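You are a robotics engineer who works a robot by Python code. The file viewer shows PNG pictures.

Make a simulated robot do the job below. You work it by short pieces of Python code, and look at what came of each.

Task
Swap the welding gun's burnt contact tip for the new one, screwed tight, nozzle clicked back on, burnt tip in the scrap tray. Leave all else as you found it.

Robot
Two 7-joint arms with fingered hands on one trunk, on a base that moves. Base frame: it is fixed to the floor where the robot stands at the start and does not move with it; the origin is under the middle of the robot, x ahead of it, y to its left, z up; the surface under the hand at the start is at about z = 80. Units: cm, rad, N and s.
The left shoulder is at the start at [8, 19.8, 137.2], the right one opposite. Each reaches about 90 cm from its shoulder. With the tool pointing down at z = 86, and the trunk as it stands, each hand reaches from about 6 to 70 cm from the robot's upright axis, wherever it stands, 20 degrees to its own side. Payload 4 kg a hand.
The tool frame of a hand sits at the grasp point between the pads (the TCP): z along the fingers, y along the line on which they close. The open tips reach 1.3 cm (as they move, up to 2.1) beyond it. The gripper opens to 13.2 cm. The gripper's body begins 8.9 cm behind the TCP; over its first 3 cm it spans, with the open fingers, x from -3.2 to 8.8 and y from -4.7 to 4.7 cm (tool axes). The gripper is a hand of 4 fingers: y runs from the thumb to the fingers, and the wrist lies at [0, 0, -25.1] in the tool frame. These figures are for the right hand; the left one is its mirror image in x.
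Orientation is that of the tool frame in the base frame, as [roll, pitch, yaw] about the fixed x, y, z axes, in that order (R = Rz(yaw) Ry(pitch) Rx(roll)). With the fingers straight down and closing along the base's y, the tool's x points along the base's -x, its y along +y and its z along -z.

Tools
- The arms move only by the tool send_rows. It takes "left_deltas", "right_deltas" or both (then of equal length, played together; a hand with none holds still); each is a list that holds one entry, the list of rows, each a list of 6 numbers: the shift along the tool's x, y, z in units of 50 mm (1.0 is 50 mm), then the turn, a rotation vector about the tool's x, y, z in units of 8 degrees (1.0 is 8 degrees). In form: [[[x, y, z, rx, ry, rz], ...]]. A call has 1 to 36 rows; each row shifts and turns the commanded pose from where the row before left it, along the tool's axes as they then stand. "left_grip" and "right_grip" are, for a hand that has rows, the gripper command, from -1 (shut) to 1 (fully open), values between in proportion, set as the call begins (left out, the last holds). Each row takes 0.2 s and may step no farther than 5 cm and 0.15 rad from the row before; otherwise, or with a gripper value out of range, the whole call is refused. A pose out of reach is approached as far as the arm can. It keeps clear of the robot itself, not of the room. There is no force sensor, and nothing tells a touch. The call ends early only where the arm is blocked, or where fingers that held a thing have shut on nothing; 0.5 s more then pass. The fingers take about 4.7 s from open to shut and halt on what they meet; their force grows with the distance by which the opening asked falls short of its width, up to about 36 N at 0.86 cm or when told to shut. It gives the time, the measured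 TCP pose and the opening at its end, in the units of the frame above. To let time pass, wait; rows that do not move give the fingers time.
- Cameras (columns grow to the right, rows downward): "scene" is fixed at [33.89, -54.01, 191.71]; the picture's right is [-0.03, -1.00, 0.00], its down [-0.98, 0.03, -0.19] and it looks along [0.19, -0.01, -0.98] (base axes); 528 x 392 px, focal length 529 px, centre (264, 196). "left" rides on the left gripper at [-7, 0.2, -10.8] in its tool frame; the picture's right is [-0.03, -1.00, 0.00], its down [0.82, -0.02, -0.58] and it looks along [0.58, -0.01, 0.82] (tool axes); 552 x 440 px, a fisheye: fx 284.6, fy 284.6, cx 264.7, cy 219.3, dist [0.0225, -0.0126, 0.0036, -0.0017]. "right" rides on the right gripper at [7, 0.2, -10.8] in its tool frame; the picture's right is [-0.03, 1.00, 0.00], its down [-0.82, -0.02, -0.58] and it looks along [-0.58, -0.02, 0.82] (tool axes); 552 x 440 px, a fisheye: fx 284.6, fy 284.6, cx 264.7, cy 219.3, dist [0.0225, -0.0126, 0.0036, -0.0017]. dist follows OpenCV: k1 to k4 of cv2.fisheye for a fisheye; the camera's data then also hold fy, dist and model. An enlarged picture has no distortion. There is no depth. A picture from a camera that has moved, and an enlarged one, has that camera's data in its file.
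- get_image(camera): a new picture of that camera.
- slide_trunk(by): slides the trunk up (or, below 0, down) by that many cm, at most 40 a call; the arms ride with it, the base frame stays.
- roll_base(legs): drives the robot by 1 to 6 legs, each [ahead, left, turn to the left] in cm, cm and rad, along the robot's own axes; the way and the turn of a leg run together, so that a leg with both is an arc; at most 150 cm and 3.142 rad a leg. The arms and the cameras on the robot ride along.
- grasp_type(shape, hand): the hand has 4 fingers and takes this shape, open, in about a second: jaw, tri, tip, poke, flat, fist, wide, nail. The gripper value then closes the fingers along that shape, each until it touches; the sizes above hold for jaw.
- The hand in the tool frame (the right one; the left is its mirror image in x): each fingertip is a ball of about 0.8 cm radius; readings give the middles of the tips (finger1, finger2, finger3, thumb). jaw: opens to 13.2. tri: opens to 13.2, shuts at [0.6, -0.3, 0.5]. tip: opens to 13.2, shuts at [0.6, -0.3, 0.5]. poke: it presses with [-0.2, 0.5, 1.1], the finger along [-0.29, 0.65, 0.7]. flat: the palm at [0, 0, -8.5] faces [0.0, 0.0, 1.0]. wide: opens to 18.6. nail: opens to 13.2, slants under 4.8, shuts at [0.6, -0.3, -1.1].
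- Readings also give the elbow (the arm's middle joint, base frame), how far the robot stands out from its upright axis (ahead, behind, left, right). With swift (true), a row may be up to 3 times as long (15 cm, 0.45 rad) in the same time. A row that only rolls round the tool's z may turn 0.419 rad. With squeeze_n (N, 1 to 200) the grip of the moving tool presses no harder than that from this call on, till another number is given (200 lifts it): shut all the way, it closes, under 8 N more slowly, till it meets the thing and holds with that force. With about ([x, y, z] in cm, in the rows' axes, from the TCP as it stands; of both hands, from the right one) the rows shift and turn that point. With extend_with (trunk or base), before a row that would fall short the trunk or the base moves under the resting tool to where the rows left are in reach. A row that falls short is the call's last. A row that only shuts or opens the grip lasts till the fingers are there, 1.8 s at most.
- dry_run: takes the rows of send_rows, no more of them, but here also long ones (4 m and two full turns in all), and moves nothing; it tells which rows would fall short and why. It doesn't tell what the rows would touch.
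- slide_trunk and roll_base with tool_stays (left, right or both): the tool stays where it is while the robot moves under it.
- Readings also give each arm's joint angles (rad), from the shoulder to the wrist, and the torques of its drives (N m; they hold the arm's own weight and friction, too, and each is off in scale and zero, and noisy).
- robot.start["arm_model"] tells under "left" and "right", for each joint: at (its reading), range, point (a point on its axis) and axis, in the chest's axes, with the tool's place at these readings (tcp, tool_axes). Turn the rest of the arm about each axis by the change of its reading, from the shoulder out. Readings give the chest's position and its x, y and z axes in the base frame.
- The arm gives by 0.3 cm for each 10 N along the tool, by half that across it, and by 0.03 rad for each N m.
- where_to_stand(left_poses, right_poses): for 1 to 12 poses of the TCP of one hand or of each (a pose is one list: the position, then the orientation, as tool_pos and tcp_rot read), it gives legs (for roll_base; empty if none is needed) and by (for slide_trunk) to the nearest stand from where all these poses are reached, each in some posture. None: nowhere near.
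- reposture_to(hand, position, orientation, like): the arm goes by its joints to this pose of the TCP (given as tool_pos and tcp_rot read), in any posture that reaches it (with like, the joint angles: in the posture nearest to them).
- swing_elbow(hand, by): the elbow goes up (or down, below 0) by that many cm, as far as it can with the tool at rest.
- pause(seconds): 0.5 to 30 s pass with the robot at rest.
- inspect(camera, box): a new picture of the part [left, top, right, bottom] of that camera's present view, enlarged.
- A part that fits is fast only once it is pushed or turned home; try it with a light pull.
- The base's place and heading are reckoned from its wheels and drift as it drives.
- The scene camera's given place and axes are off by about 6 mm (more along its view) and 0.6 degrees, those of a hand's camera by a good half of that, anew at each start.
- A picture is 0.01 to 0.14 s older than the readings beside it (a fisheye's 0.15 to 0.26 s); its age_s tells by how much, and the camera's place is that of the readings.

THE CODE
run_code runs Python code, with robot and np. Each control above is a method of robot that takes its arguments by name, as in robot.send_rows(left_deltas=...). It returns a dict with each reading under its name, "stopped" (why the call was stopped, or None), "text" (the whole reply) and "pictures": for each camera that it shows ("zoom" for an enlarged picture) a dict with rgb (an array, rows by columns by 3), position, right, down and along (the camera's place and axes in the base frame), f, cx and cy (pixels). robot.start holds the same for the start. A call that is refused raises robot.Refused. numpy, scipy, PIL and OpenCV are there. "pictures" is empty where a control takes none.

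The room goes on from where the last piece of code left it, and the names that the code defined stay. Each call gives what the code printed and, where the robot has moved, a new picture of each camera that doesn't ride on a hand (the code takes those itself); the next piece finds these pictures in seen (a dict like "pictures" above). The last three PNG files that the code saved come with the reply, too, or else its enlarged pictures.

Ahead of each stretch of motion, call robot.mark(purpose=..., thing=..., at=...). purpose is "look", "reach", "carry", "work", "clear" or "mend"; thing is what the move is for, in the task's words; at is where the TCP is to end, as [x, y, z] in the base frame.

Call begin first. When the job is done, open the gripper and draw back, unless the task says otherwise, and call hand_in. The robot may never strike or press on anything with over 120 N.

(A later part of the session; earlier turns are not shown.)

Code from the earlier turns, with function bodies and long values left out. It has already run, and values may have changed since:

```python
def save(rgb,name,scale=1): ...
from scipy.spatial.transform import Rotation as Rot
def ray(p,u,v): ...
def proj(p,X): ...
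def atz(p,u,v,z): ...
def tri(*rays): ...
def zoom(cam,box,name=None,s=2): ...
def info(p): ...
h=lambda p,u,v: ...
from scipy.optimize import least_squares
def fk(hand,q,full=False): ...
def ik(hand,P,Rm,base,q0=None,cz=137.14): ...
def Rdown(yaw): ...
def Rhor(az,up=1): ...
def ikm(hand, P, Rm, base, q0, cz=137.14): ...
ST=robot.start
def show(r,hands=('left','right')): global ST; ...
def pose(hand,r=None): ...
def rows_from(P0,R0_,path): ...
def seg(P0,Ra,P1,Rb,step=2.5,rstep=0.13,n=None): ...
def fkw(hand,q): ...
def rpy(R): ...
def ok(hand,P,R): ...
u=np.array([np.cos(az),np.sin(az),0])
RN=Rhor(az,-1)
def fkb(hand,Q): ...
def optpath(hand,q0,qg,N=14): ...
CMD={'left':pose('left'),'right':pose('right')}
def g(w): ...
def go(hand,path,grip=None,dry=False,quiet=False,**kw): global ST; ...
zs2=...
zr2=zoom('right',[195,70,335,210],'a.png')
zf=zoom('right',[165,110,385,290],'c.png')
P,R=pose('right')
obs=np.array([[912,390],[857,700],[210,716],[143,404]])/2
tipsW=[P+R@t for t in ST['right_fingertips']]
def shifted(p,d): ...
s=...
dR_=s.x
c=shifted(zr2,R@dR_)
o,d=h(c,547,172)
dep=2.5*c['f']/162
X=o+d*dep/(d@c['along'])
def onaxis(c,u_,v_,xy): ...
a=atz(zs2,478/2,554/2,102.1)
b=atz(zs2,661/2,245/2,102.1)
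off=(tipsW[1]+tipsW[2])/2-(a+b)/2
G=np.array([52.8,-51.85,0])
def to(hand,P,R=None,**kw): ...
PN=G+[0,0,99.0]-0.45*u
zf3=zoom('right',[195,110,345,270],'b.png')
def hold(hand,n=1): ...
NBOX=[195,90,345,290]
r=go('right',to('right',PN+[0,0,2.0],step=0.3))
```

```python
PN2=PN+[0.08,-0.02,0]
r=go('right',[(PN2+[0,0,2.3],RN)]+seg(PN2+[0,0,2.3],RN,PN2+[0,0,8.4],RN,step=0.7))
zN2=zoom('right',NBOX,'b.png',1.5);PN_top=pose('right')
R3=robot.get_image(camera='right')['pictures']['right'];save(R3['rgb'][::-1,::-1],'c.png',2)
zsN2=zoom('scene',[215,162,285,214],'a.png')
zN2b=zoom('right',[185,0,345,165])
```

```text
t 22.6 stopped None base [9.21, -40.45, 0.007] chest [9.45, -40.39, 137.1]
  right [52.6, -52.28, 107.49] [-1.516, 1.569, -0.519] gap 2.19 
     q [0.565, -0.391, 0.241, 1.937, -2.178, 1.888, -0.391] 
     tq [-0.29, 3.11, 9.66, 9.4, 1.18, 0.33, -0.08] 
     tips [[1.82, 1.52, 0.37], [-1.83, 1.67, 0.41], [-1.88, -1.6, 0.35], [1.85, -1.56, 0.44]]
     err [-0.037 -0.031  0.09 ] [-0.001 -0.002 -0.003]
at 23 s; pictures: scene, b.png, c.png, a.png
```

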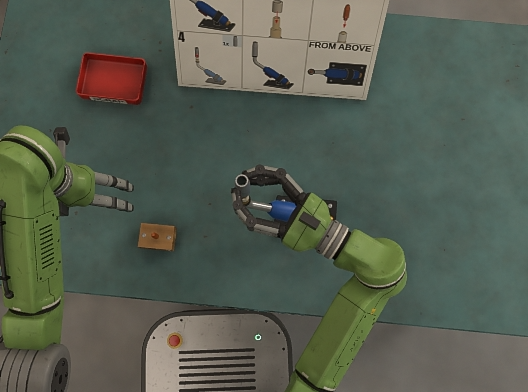

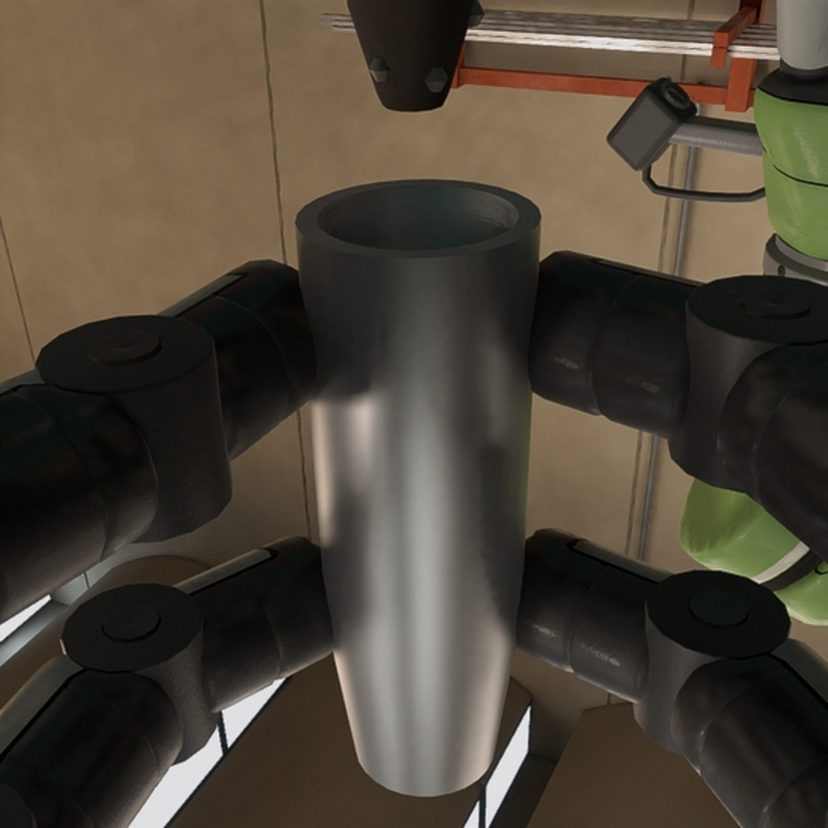

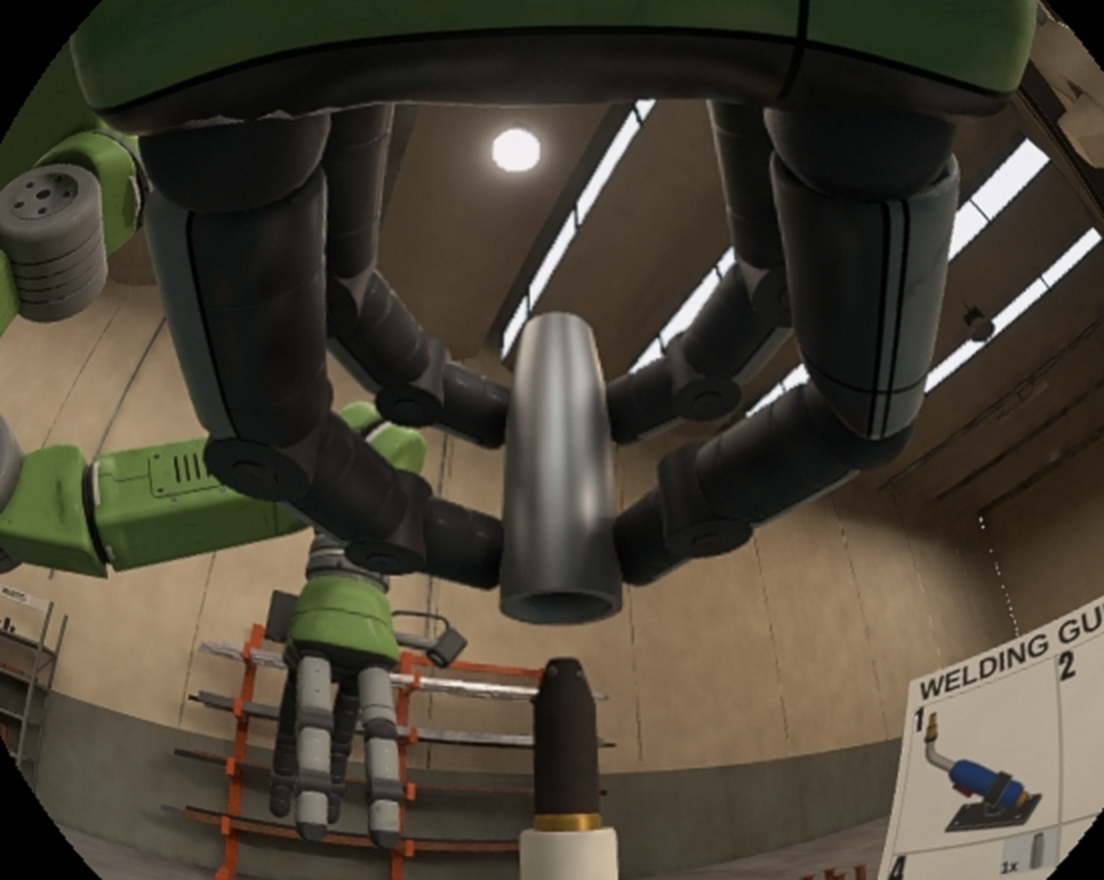

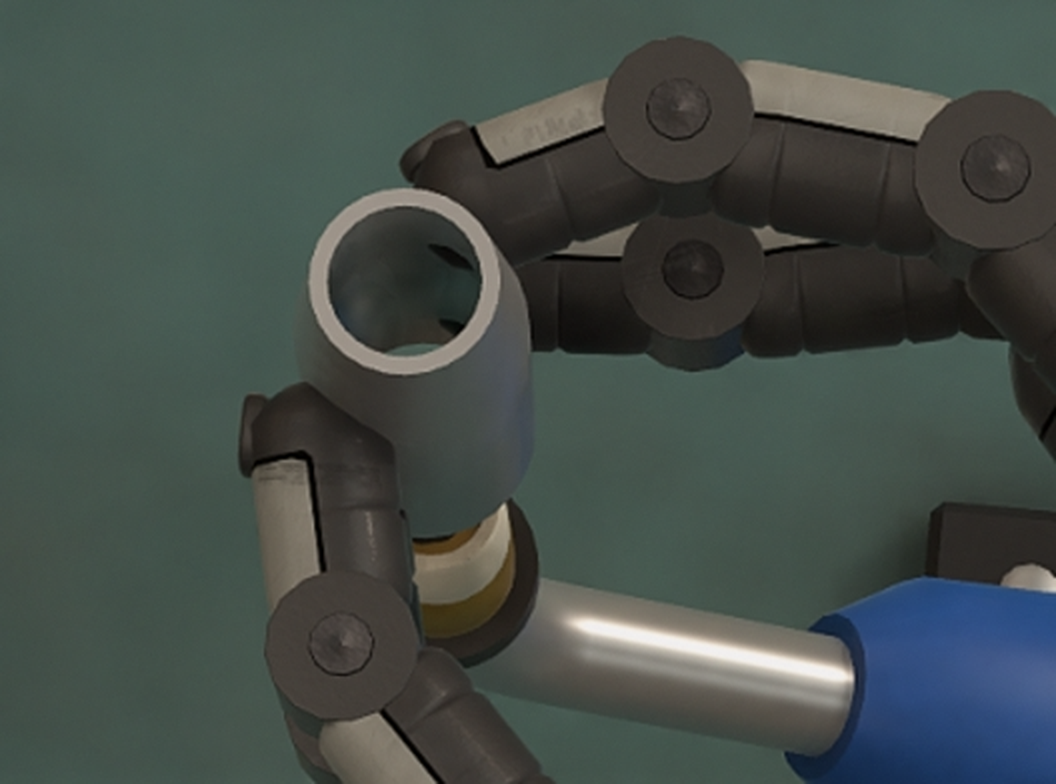

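```python
PW=G+[-5.2,-13,107.5]
robot.mark(purpose='carry',thing='nozzle',at=PW.tolist())
r=go('right',to('right',PW,step=2.0))
robot.mark(purpose='reach',thing='burnt contact tip',at=[52.8,-51.85,102])
r=robot.grasp_type(shape='tri',hand='left');show(r,('left',))
R4=robot.get_image(camera='right')['pictures']['right'];save(R4['rgb'][::-1,::-1],'c.png',2)
L4=robot.get_image(camera='left')['pictures']['left'];save(L4['rgb'],'b.png',2)
zs4=zoom('scene',[220,176,270,213],'a.png')
```

```text
t 24.5 stopped None base [9.21, -40.45, 0.007] chest [9.55, -40.49, 137.0]
  right [47.43, -64.83, 107.58] [-0.079, 1.567, 0.918] gap 2.19 
     q [1.018, -0.202, 0.195, 1.817, -2.559, 2.642, -0.838] 
     tq [-0.09, 4.49, 10.52, 8.68, 0.97, 0.78, -0.04] 
     tips [[1.82, 1.52, 0.37], [-1.83, 1.67, 0.41], [-1.88, -1.6, 0.35], [1.85, -1.56, 0.44]]
     err [-0.17  0.02  0.08] [ 0.003 -0.002 -0.003]
t 25.4 stopped None base [9.21, -40.45, 0.007] chest [9.66, -40.35, 137.17]
  left [53.17, -23.81, 98.69] [3.139, -0.001, -3.134] gap 13.19 
     q [-0.098, -0.44, 1.244, 1.25, 1.868, 2.838, -2.747] 
     tq [1.14, 8.25, 11.81, 5.82, 0.21, -0.08, -0.3] 
     tips [[-1.8, 7.44, 0.51], [1.77, 7.42, 0.51], [1.85, -7.39, 0.44], [-1.74, -7.35, 0.43]]
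at 25 s; pictures: scene, c.png, b.png, a.png
```

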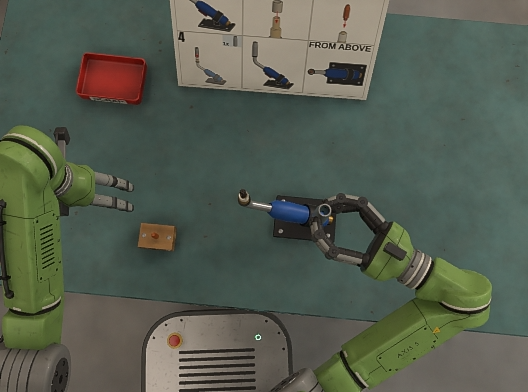

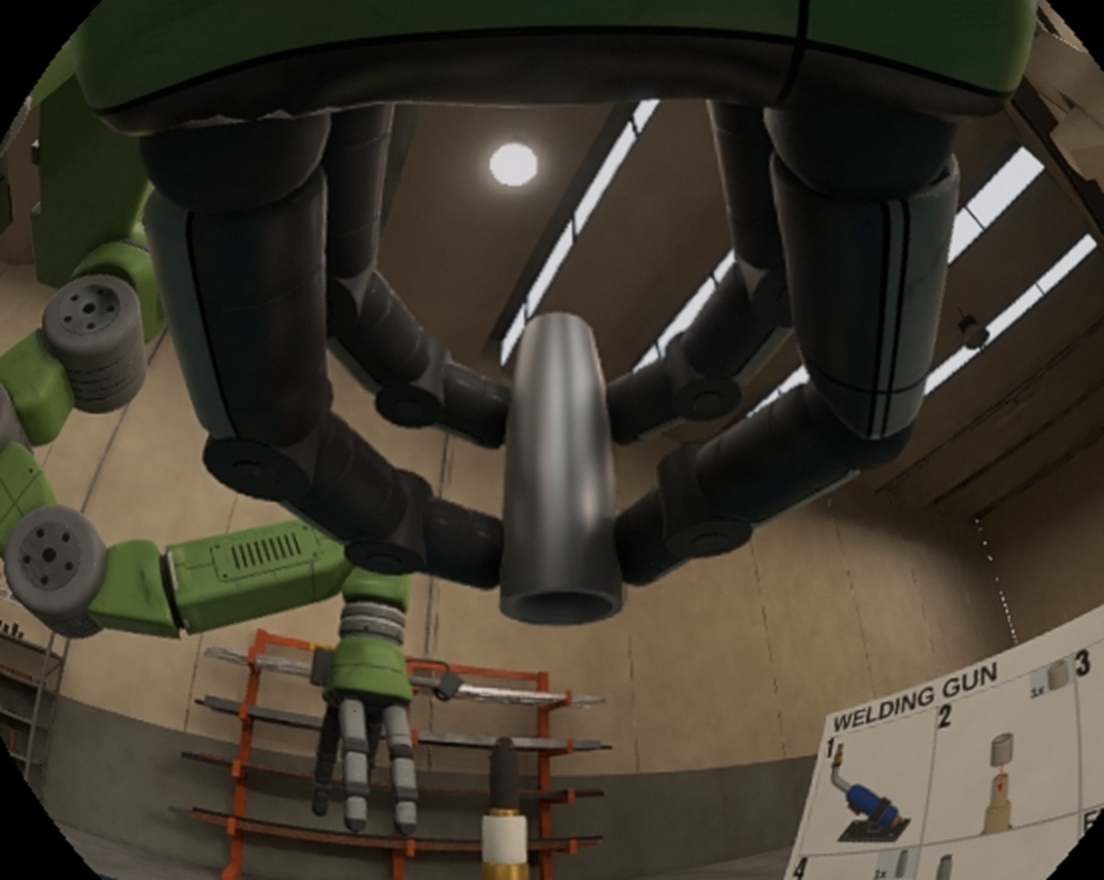

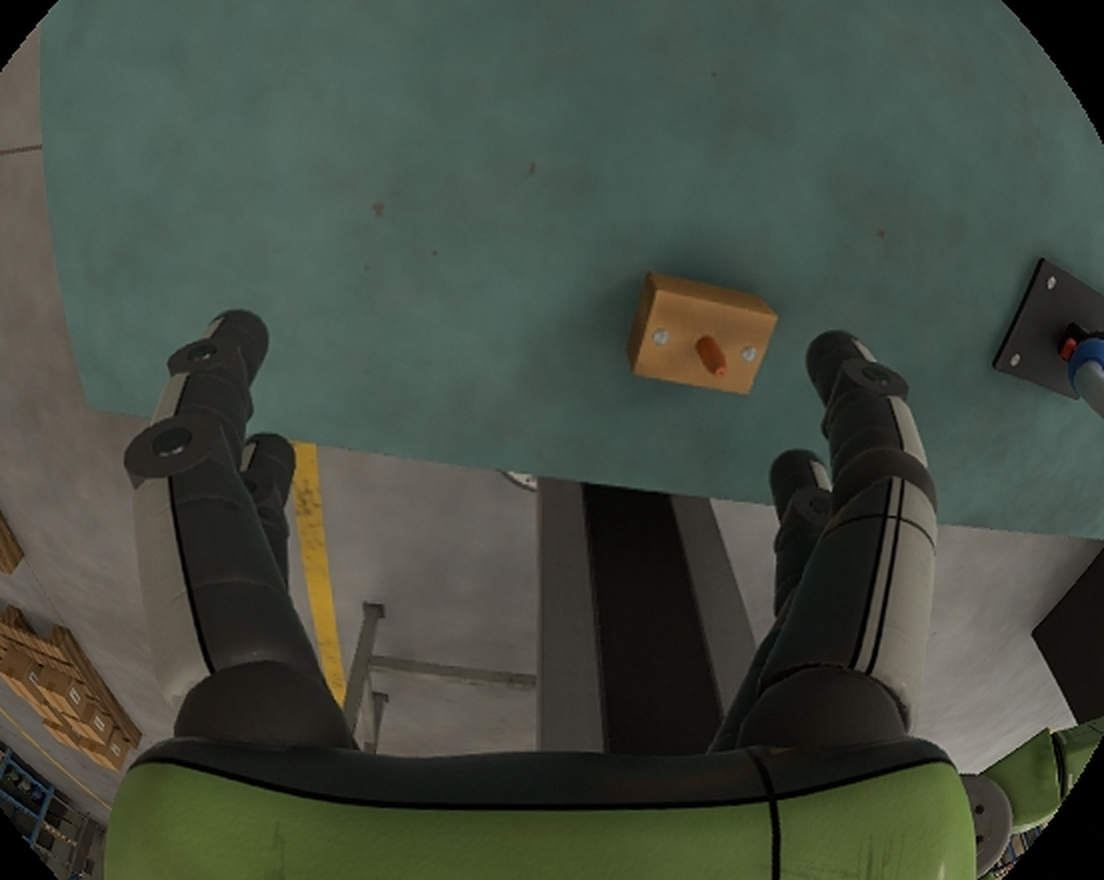

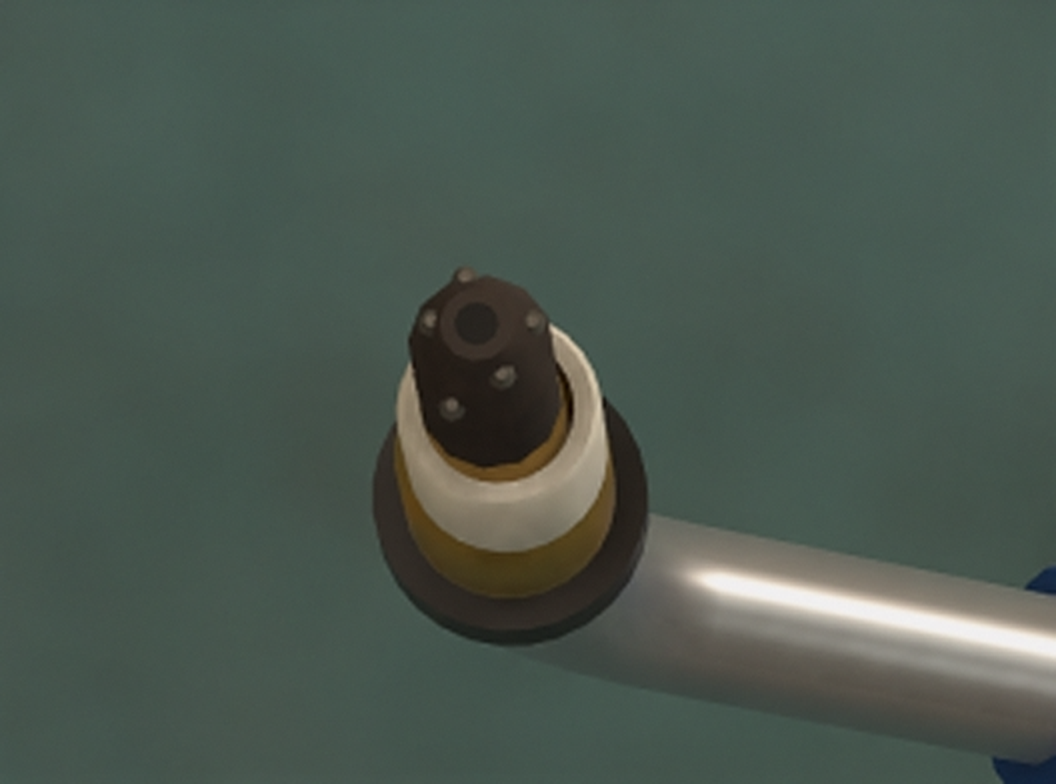

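```python
SIDE=[262,0,338,100]
def side(name=None,box=None,s=2):
    p=zoom('right',box or SIDE)
    if name: save(np.clip((p['rgb'][::-1,::-1]/255.)**0.7*255,0,255),name,s)
    return p
sd0=side('s0.png');print(info(sd0),sd0['rgb'].shape)
def bez(P0,Ra,Pm,P1,Rb,n):
    rv=Rot.from_matrix(Ra.T@Rb).as_rotvec();P0,Pm,P1=map(lambda a:np.array(a,float),(P0,Pm,P1))
    return [((1-s)**2*P0+2*s*(1-s)*Pm+s*s*P1,Ra@Rot.from_rotvec(rv*s).as_matrix()) for s in np.linspace(0,1,n+1)[1:]]
pin=np.array([-0.6,-0.3,0.5]);yaw=-0.7
Rl=Rdown(yaw);Ph=G+[0,0,105.3]-Rl@pin
path=bez(*CMD['left'],[53,-29,106.5],Ph,Rl,14)
t=go('left',path,dry=True)
if t.startswith('every'):
    r=go('left',path,grip=g(2.6))
    L5=robot.get_image(camera='left')['pictures']['left'];save(L5['rgb'],'b.png',2)
    side('a.png',[230,0,370,140])
```

```text
{'position': array([ 41.59, -73.92, 100.51]), 'right': array([-0.84 ,  0.543,  0.025]), 'down': array([-0.297, -0.497,  0.815]), 'along': array([0.455, 0.677, 0.578]), 'f': 1019.3, 'cx': 113.9, 'cy': 1004.1, 'age_s': 0.162} (552, 552, 3)
every row is in reach
left fingertips at the last pose, as now bent (base frame): [[58.7, -46.7, 105.4], [55.9, -44.3, 105.4], [46.4, -55.7, 105.4], [49.1, -58.0, 105.4]]
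t 28.6 stopped None base [9.21, -40.45, 0.007] chest [9.52, -40.73, 137.22]
  left [52.72, -51.37, 105.89] [3.141, -0.006, 2.444] gap 2.67 
     q [-0.724, 0.019, 1.457, 0.497, 2.07, 2.608, -2.625] 
     tq [1.3, 13.86, 13.02, 5.97, 0.23, -0.1, -0.28] 
     tips [[-1.8, 2.11, 0.5], [1.81, 2.15, 0.48], [1.82, -2.1, 0.5], [-1.71, -2.02, 0.49]]
     err [ 0.186 -0.136  0.09 ] [0.004 0.004 0.002]
at 29 s; pictures: scene, s0.png, b.png, a.png
```

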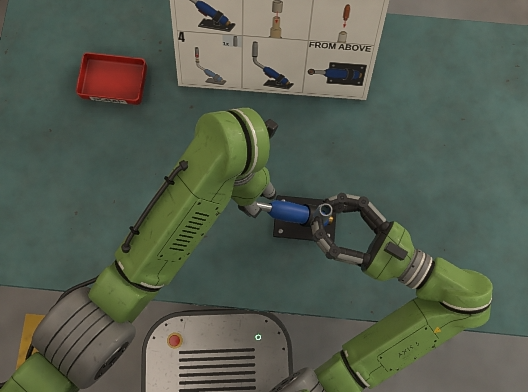

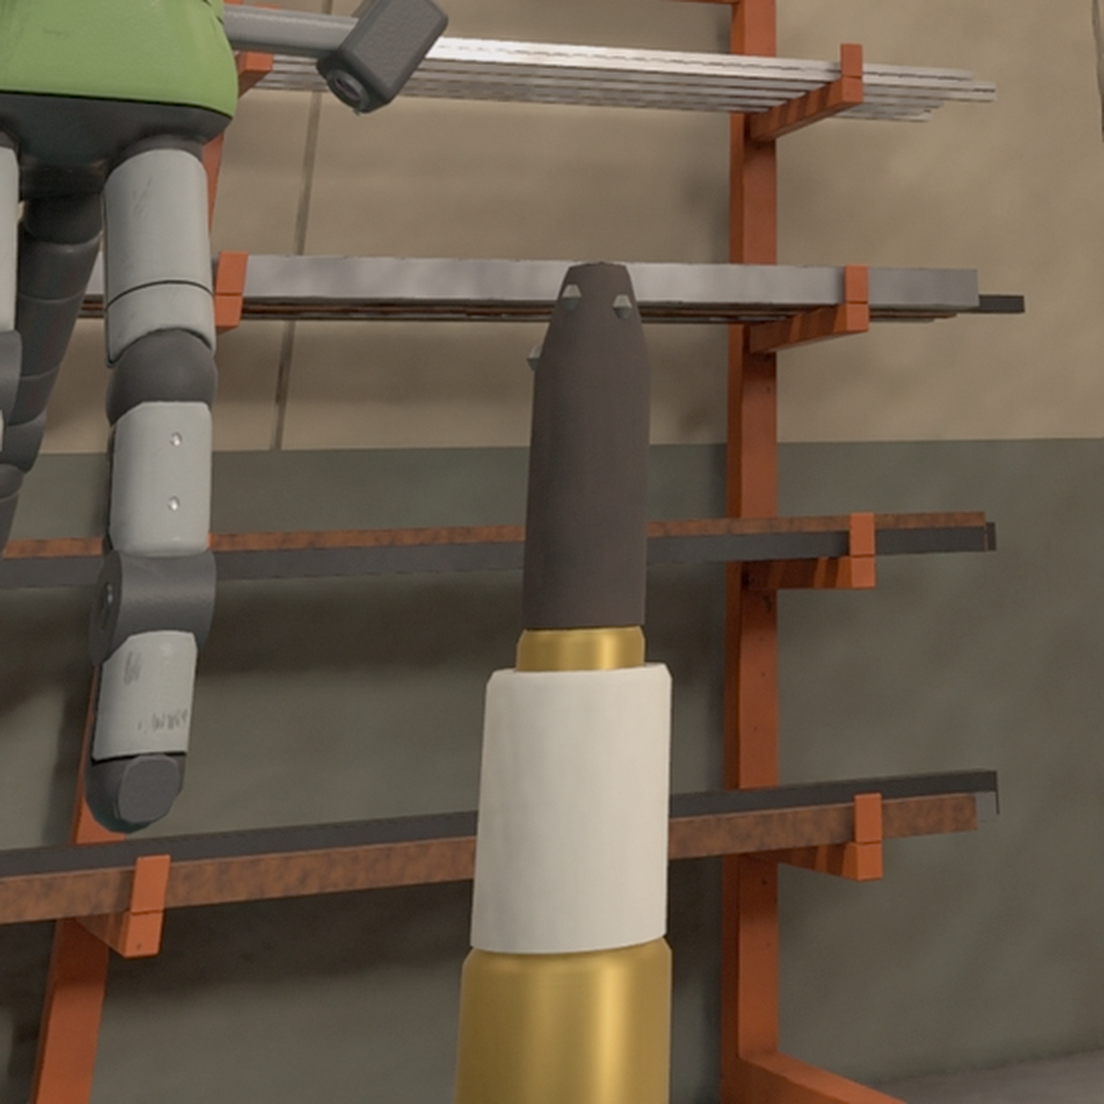

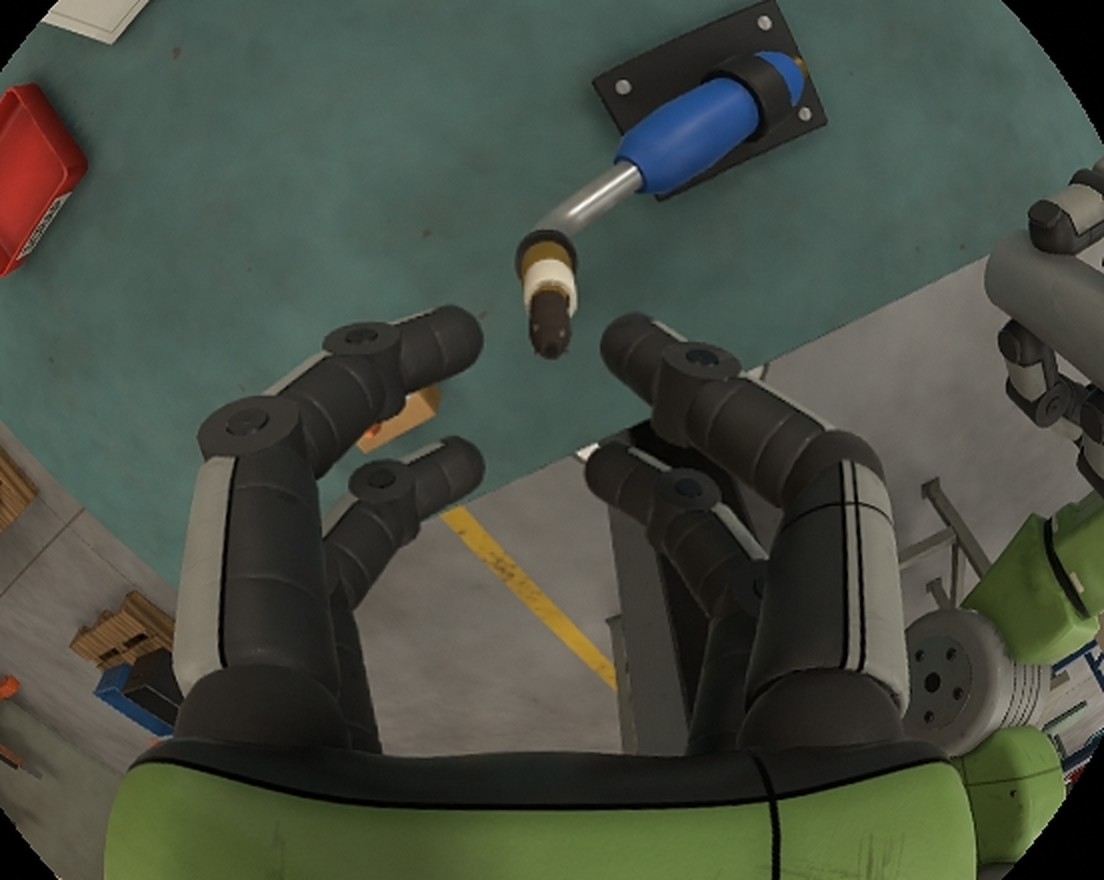

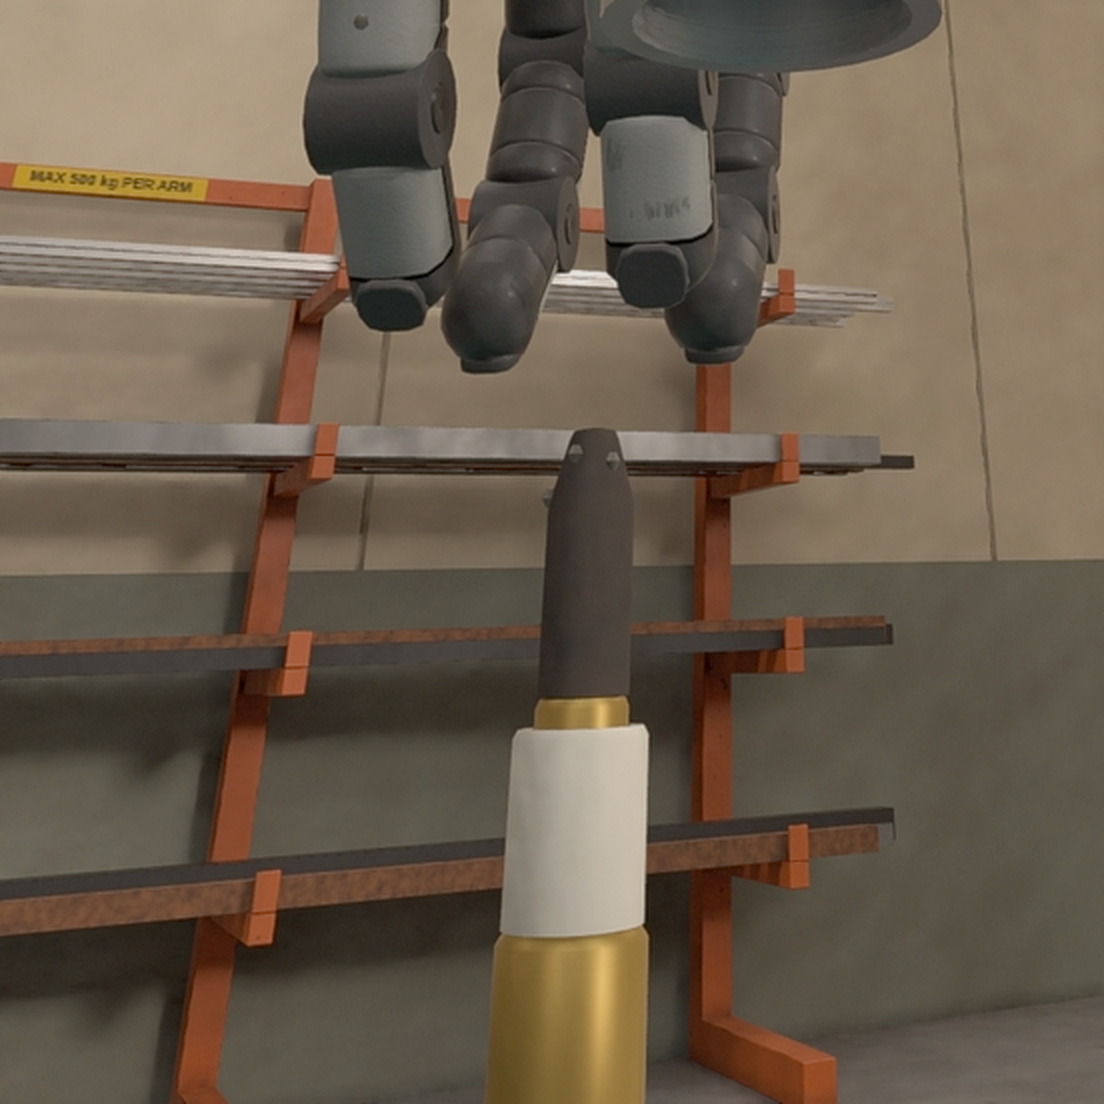

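```python
LBOX=[200,110,345,255]
def lz(name=None,box=None,s=2):
    p=zoom('left',box or LBOX)
    if name: save(np.clip((p['rgb']/255.)**0.7*255,0,255),name,s)
    return p
l5=lz('b.png');print(info(l5),l5['rgb'].shape)
sd5=side(None,[230,0,370,140])
P,R=pose('left')
def fl(u_,v_,n=552,s=2): return (n-u_/s, n-v_/s)   # flipped, 2x picture -> zoom pixel
RR=pose('right')[1];cR=lambda p:shifted(p,pose('right')[1]@dR_)
for t in ST['left_fingertips']:
    X=P+R@t;print(X,proj(l5,X)*2,(552-proj(cR(sd5),X))*2)
for nm,uv in [('top',(599,264)),('cone',(592,375)),('base',(583,627)),('sleeve top',(579,668)),('sleeve bottom',(568,942))]:
    print(nm,onaxis(cR(sd0),*fl(*uv),G))
```

```text
{'position': array([ 58.29, -55.76, 116.6 ]), 'right': array([-0.624, -0.782, -0.001]), 'down': array([-0.636,  0.506,  0.583]), 'along': array([-0.455,  0.364, -0.813]), 'f': 1009.3, 'cx': 244.9, 'cy': 419.5, 'age_s': 0.181} (552, 552, 3)
[ 55.453 -50.907 105.38 ] [156.639 461.816] [710.913 285.821]
[ 52.712 -48.558 105.422] [187.061 935.511] [495.216 294.401]
[ 49.974 -51.808 105.4  ] [787.433 946.424] [407.345 242.007]
[ 52.731 -54.014 105.389] [837.876 491.426] [653.149 230.906]
top [ 52.929 -51.914 103.159]
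cone [ 52.912 -51.905 102.173]
base [ 52.937 -51.918 100.118]
sleeve top [ 52.919 -51.909  99.806]
sleeve bottom [ 52.934 -51.916  97.858]
at 29 s; pictures: b.png
```

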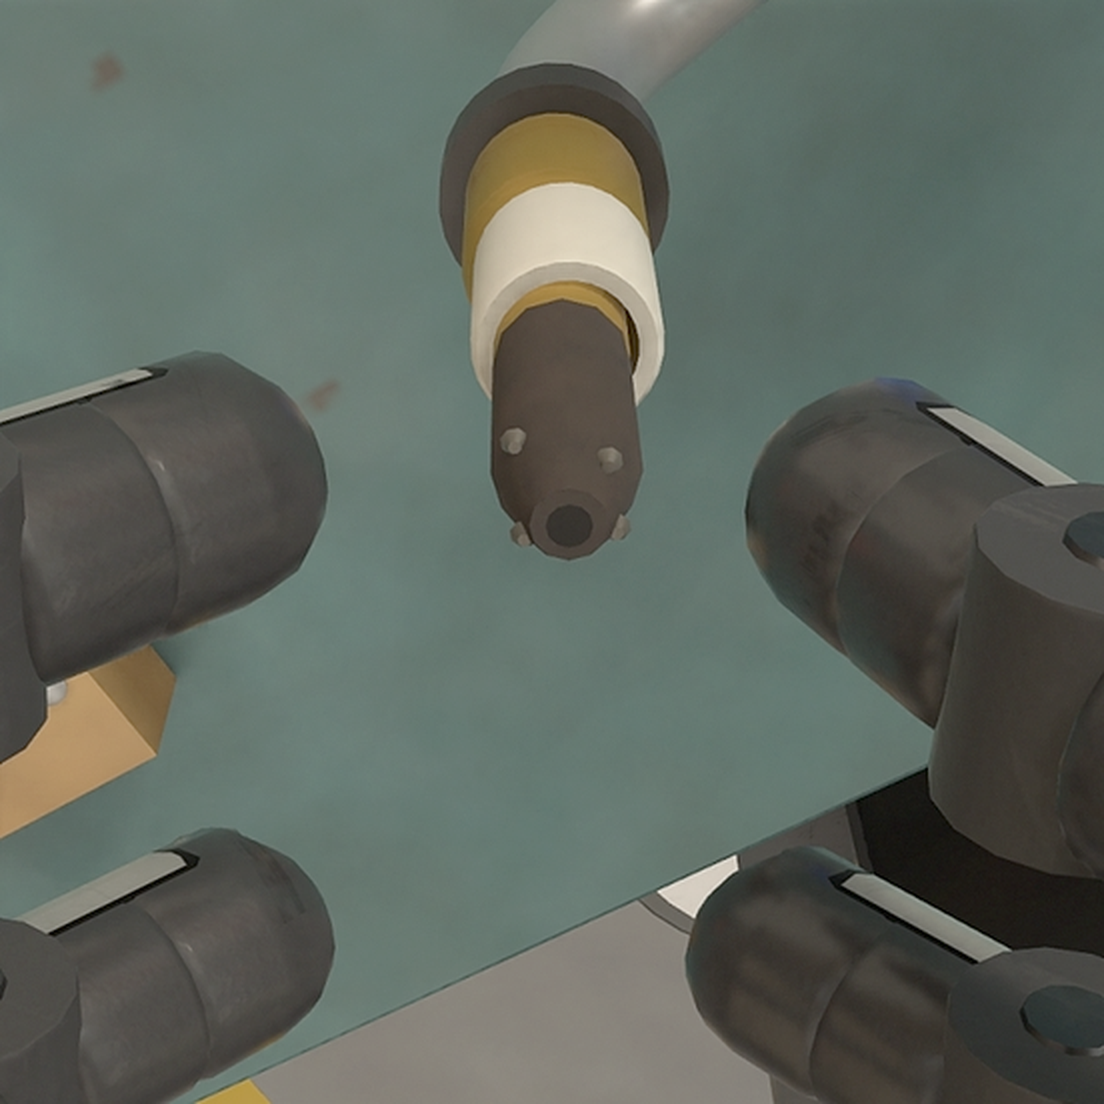

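```python
P,R=pose('left')
obs=np.array([[196,482],[221,941],[799,960],[877,510]])/2
nom=np.array([[-1.8,2.1,.5],[1.8,2.1,.5],[1.8,-2.1,.5],[-1.8,-2.1,.5]])
tipsW=[P+R@t for t in nom]
s=least_squares(lambda d:np.r_[np.concatenate([proj(shifted(l5,R@d),X)-o for X,o in zip(tipsW,obs)])/2,d/.35],np.zeros(3));dL_=s.x;print(s.x,s.fun)
cL=lambda p:shifted(p,pose('left')[1]@dL_)
# right camera relative to left fingertips
c=cR(sd5);obsR=[(712,308),(490,315),(400,277),(660,254)]
s=least_squares(lambda d:np.r_[np.concatenate([proj(shifted(c,d),X)-fl(*o) for X,o in zip(tipsW,obsR)])/2,d/.35],np.zeros(3));print(s.x,s.fun);dRL=s.x
X,e=tri(h(cL(l5),569,524),ray(shifted(c,dRL),*fl(595,429)));print(X,e,R.T@(X-P))
for z in [103.1,103.3,103.5]: print(R.T@(atz(cL(l5),569/2,524/2,z)-P))
```

```text
[-0.247  0.175 -0.17 ] [-0.675  1.422  0.675  1.187  1.599 -0.775 -1.309 -1.807 -0.704  0.501
 -0.485]
[0.097 0.173 0.386] [ 0.339 -0.423 -0.311 -0.994 -0.751  2.089  0.722 -0.762  0.277  0.494
  1.103]
[ 52.989 -52.039 103.516] [np.float64(0.02939413595789855), np.float64(0.029394135957900754)] [-0.65  -0.341  2.37 ]
[-0.475 -0.355  2.787]
[-0.575 -0.344  2.586]
[-0.674 -0.333  2.386]
at 29 s; pictures: none, as the robot has not moved
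```

```python
pin=np.array([-1.8,0,0.5])
Pc,Rc=CMD['left'];Pg=Pc+Rc@np.array([1.15,-0.34,3.62])
robot.mark(purpose='reach',thing='burnt contact tip',at=Pg.tolist())
r=go('left',bez(Pc,Rc,Pg+[0,0,2.6],Pg,Rc,5),grip=g(2.0));print([l for l in r['text'].split('\n') if 'allow' in l])
l6=lz('b.png',[215,115,325,225]);sd6=side('a.png');print(info(l6))
print('axis cmd',CMD['left'][0]+CMD['left'][1]@pin)
```

```text
t 30.7 stopped None base [9.21, -40.45, 0.007] chest [9.52, -40.55, 137.16]
  left [51.49, -50.7, 102.23] [-3.142, 0.002, 2.445] gap 1.95 
     q [-0.73, -0.098, 1.454, 0.564, 2.175, 2.477, -2.515] 
     tq [1.15, 12.68, 13.14, 6.27, 0.17, -0.03, -0.32] 
     tips [[-1.79, 1.85, 0.47], [1.85, 1.76, 0.52], [1.77, -1.88, 0.47], [-1.8, -1.88, 0.49]]
     err [0.054 0.053 0.05 ] [-0.001 -0.002  0.003]
["left joints allow a turn about the tool's z of: [0.524, -5.76]"]
{'position': array([ 57.17, -55.02, 113.08]), 'right': array([-0.624, -0.781,  0.   ]), 'down': array([-0.638,  0.51 ,  0.576]), 'along': array([-0.45 ,  0.359, -0.817]), 'f': 1349.4, 'cx': 248.4, 'cy': 524.1, 'age_s': 0.189}
axis cmd [ 52.812 -51.913 101.68 ]
at 31 s; pictures: scene, b.png, a.png
```

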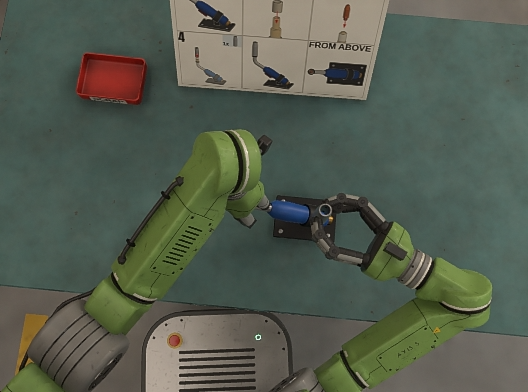

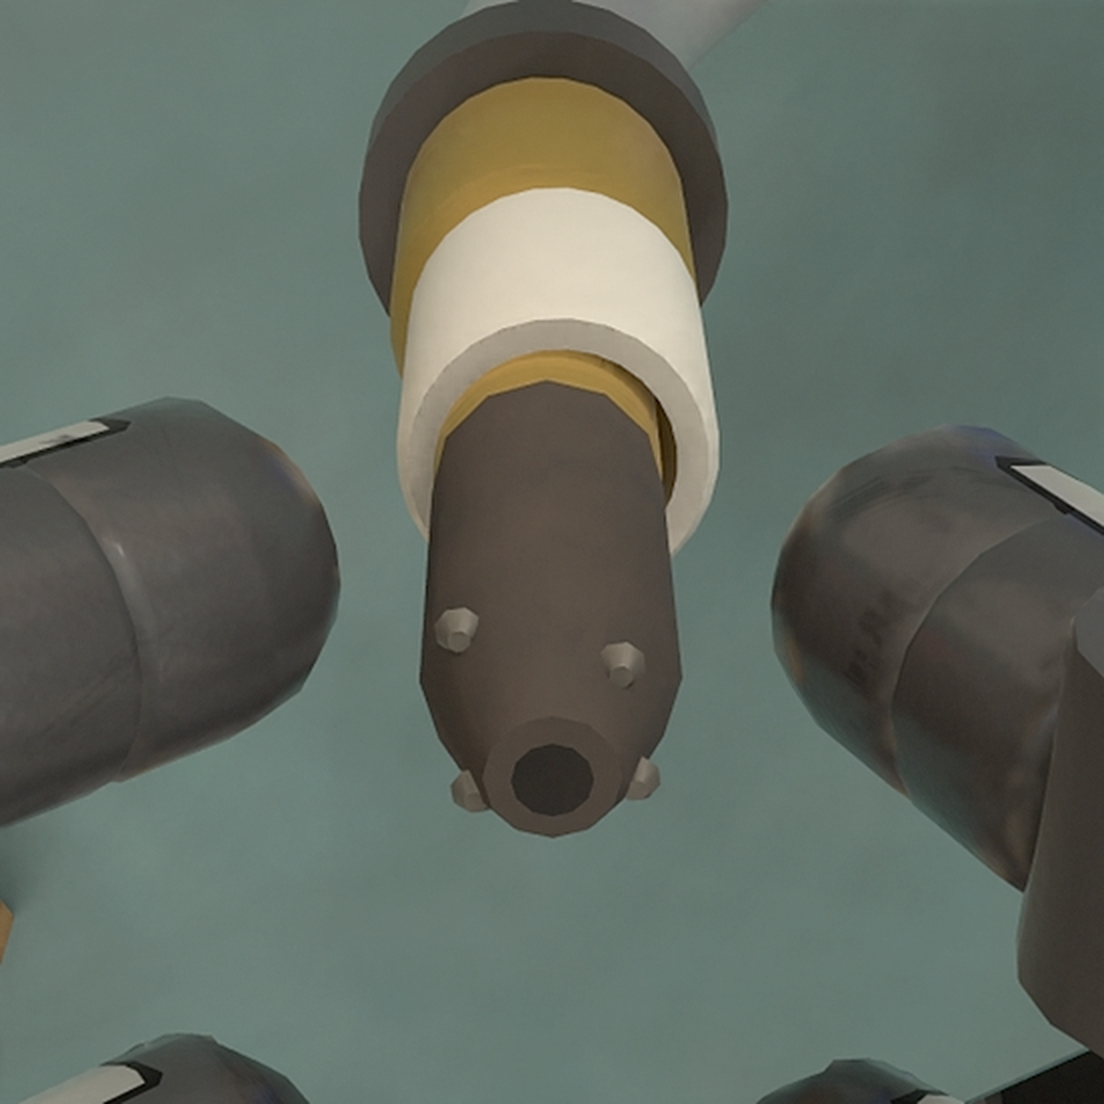

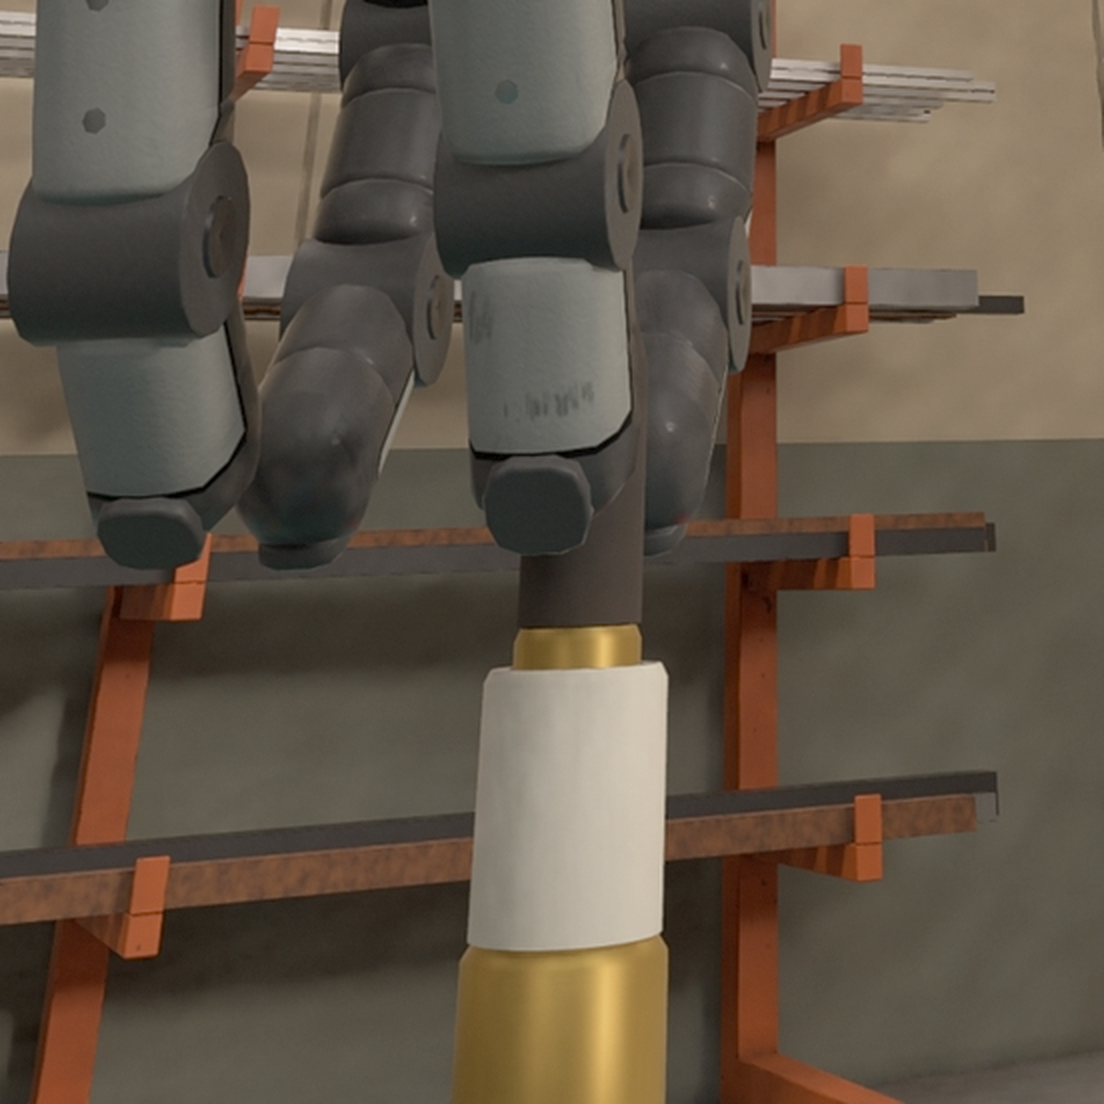

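```python
Pc,Rc=CMD['left']
r=go('left',[(Pc+Rc@np.array([0.08,0,0]),Rc)]*2,grip=-1)
if r['left_finger_gap']>1.15: r=go('left',hold('left'),grip=-1)
LB=[215,115,325,225]
l7=lz('a.png',LB,1.5);sd7=side()
AX=CMD['left'][0]+CMD['left'][1]@pin;print('AX',AX)
def helix(A,y0,y1,dz=0,rstep=0.3,n=None):
    n=n or int(np.ceil(abs(y1-y0)/rstep));out=[]
    for s in np.linspace(0,1,n+1)[1:]:
        R=Rdown(y0+(y1-y0)*s);out.append((np.array(A)+[0,0,dz*s]-R@pin,R))
    return out
robot.mark(purpose='work',thing='burnt contact tip',at=CMD['left'][0].tolist())
path=helix(AX,yaw,yaw+1.2,0.03,0.14);r=go('left',path);yaw+=1.2
l8=lz('b.png',LB,1.5);sd8=side('c.png')
```

```text
t 32.7 stopped None base [9.2, -40.45, 0.007] chest [9.52, -40.57, 137.16]
  left [51.34, -50.61, 102.29] [3.141, 0.0, 2.441] gap 0.44 
     q [-0.73, -0.103, 1.457, 0.564, 2.175, 2.478, -2.517] 
     tq [1.5, 14.9, 14.34, 6.98, -0.19, -0.41, -0.25] 
     tips [[-1.77, 0.98, 0.44], [1.76, 0.39, 0.35], [1.82, -0.51, 0.41], [-1.89, -0.95, 0.38]]
     err [-0.035  0.092  0.11 ] [ 0.    -0.    -0.001]
AX [ 52.751 -51.861 101.68 ]
t 34.8 stopped None base [9.21, -40.46, 0.007] chest [9.52, -40.58, 137.52]
  left [51.16, -52.89, 102.25] [3.14, -0.002, -2.641] gap 0.44 
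     q [-0.766, 0.01, 1.216, 0.759, 2.056, 2.628, -1.398] 
     tq [2.9, 15.39, 14.65, 7.33, -1.1, -1.18, -0.22] 
     tips [[-1.81, 0.95, 0.42], [1.76, 0.39, 0.35], [1.82, -0.51, 0.41], [-1.89, -0.95, 0.38]]
     err [-0.012 -0.166  0.04 ] [0.    0.003 0.001]
at 35 s; pictures: scene, a.png, b.png, c.png
```

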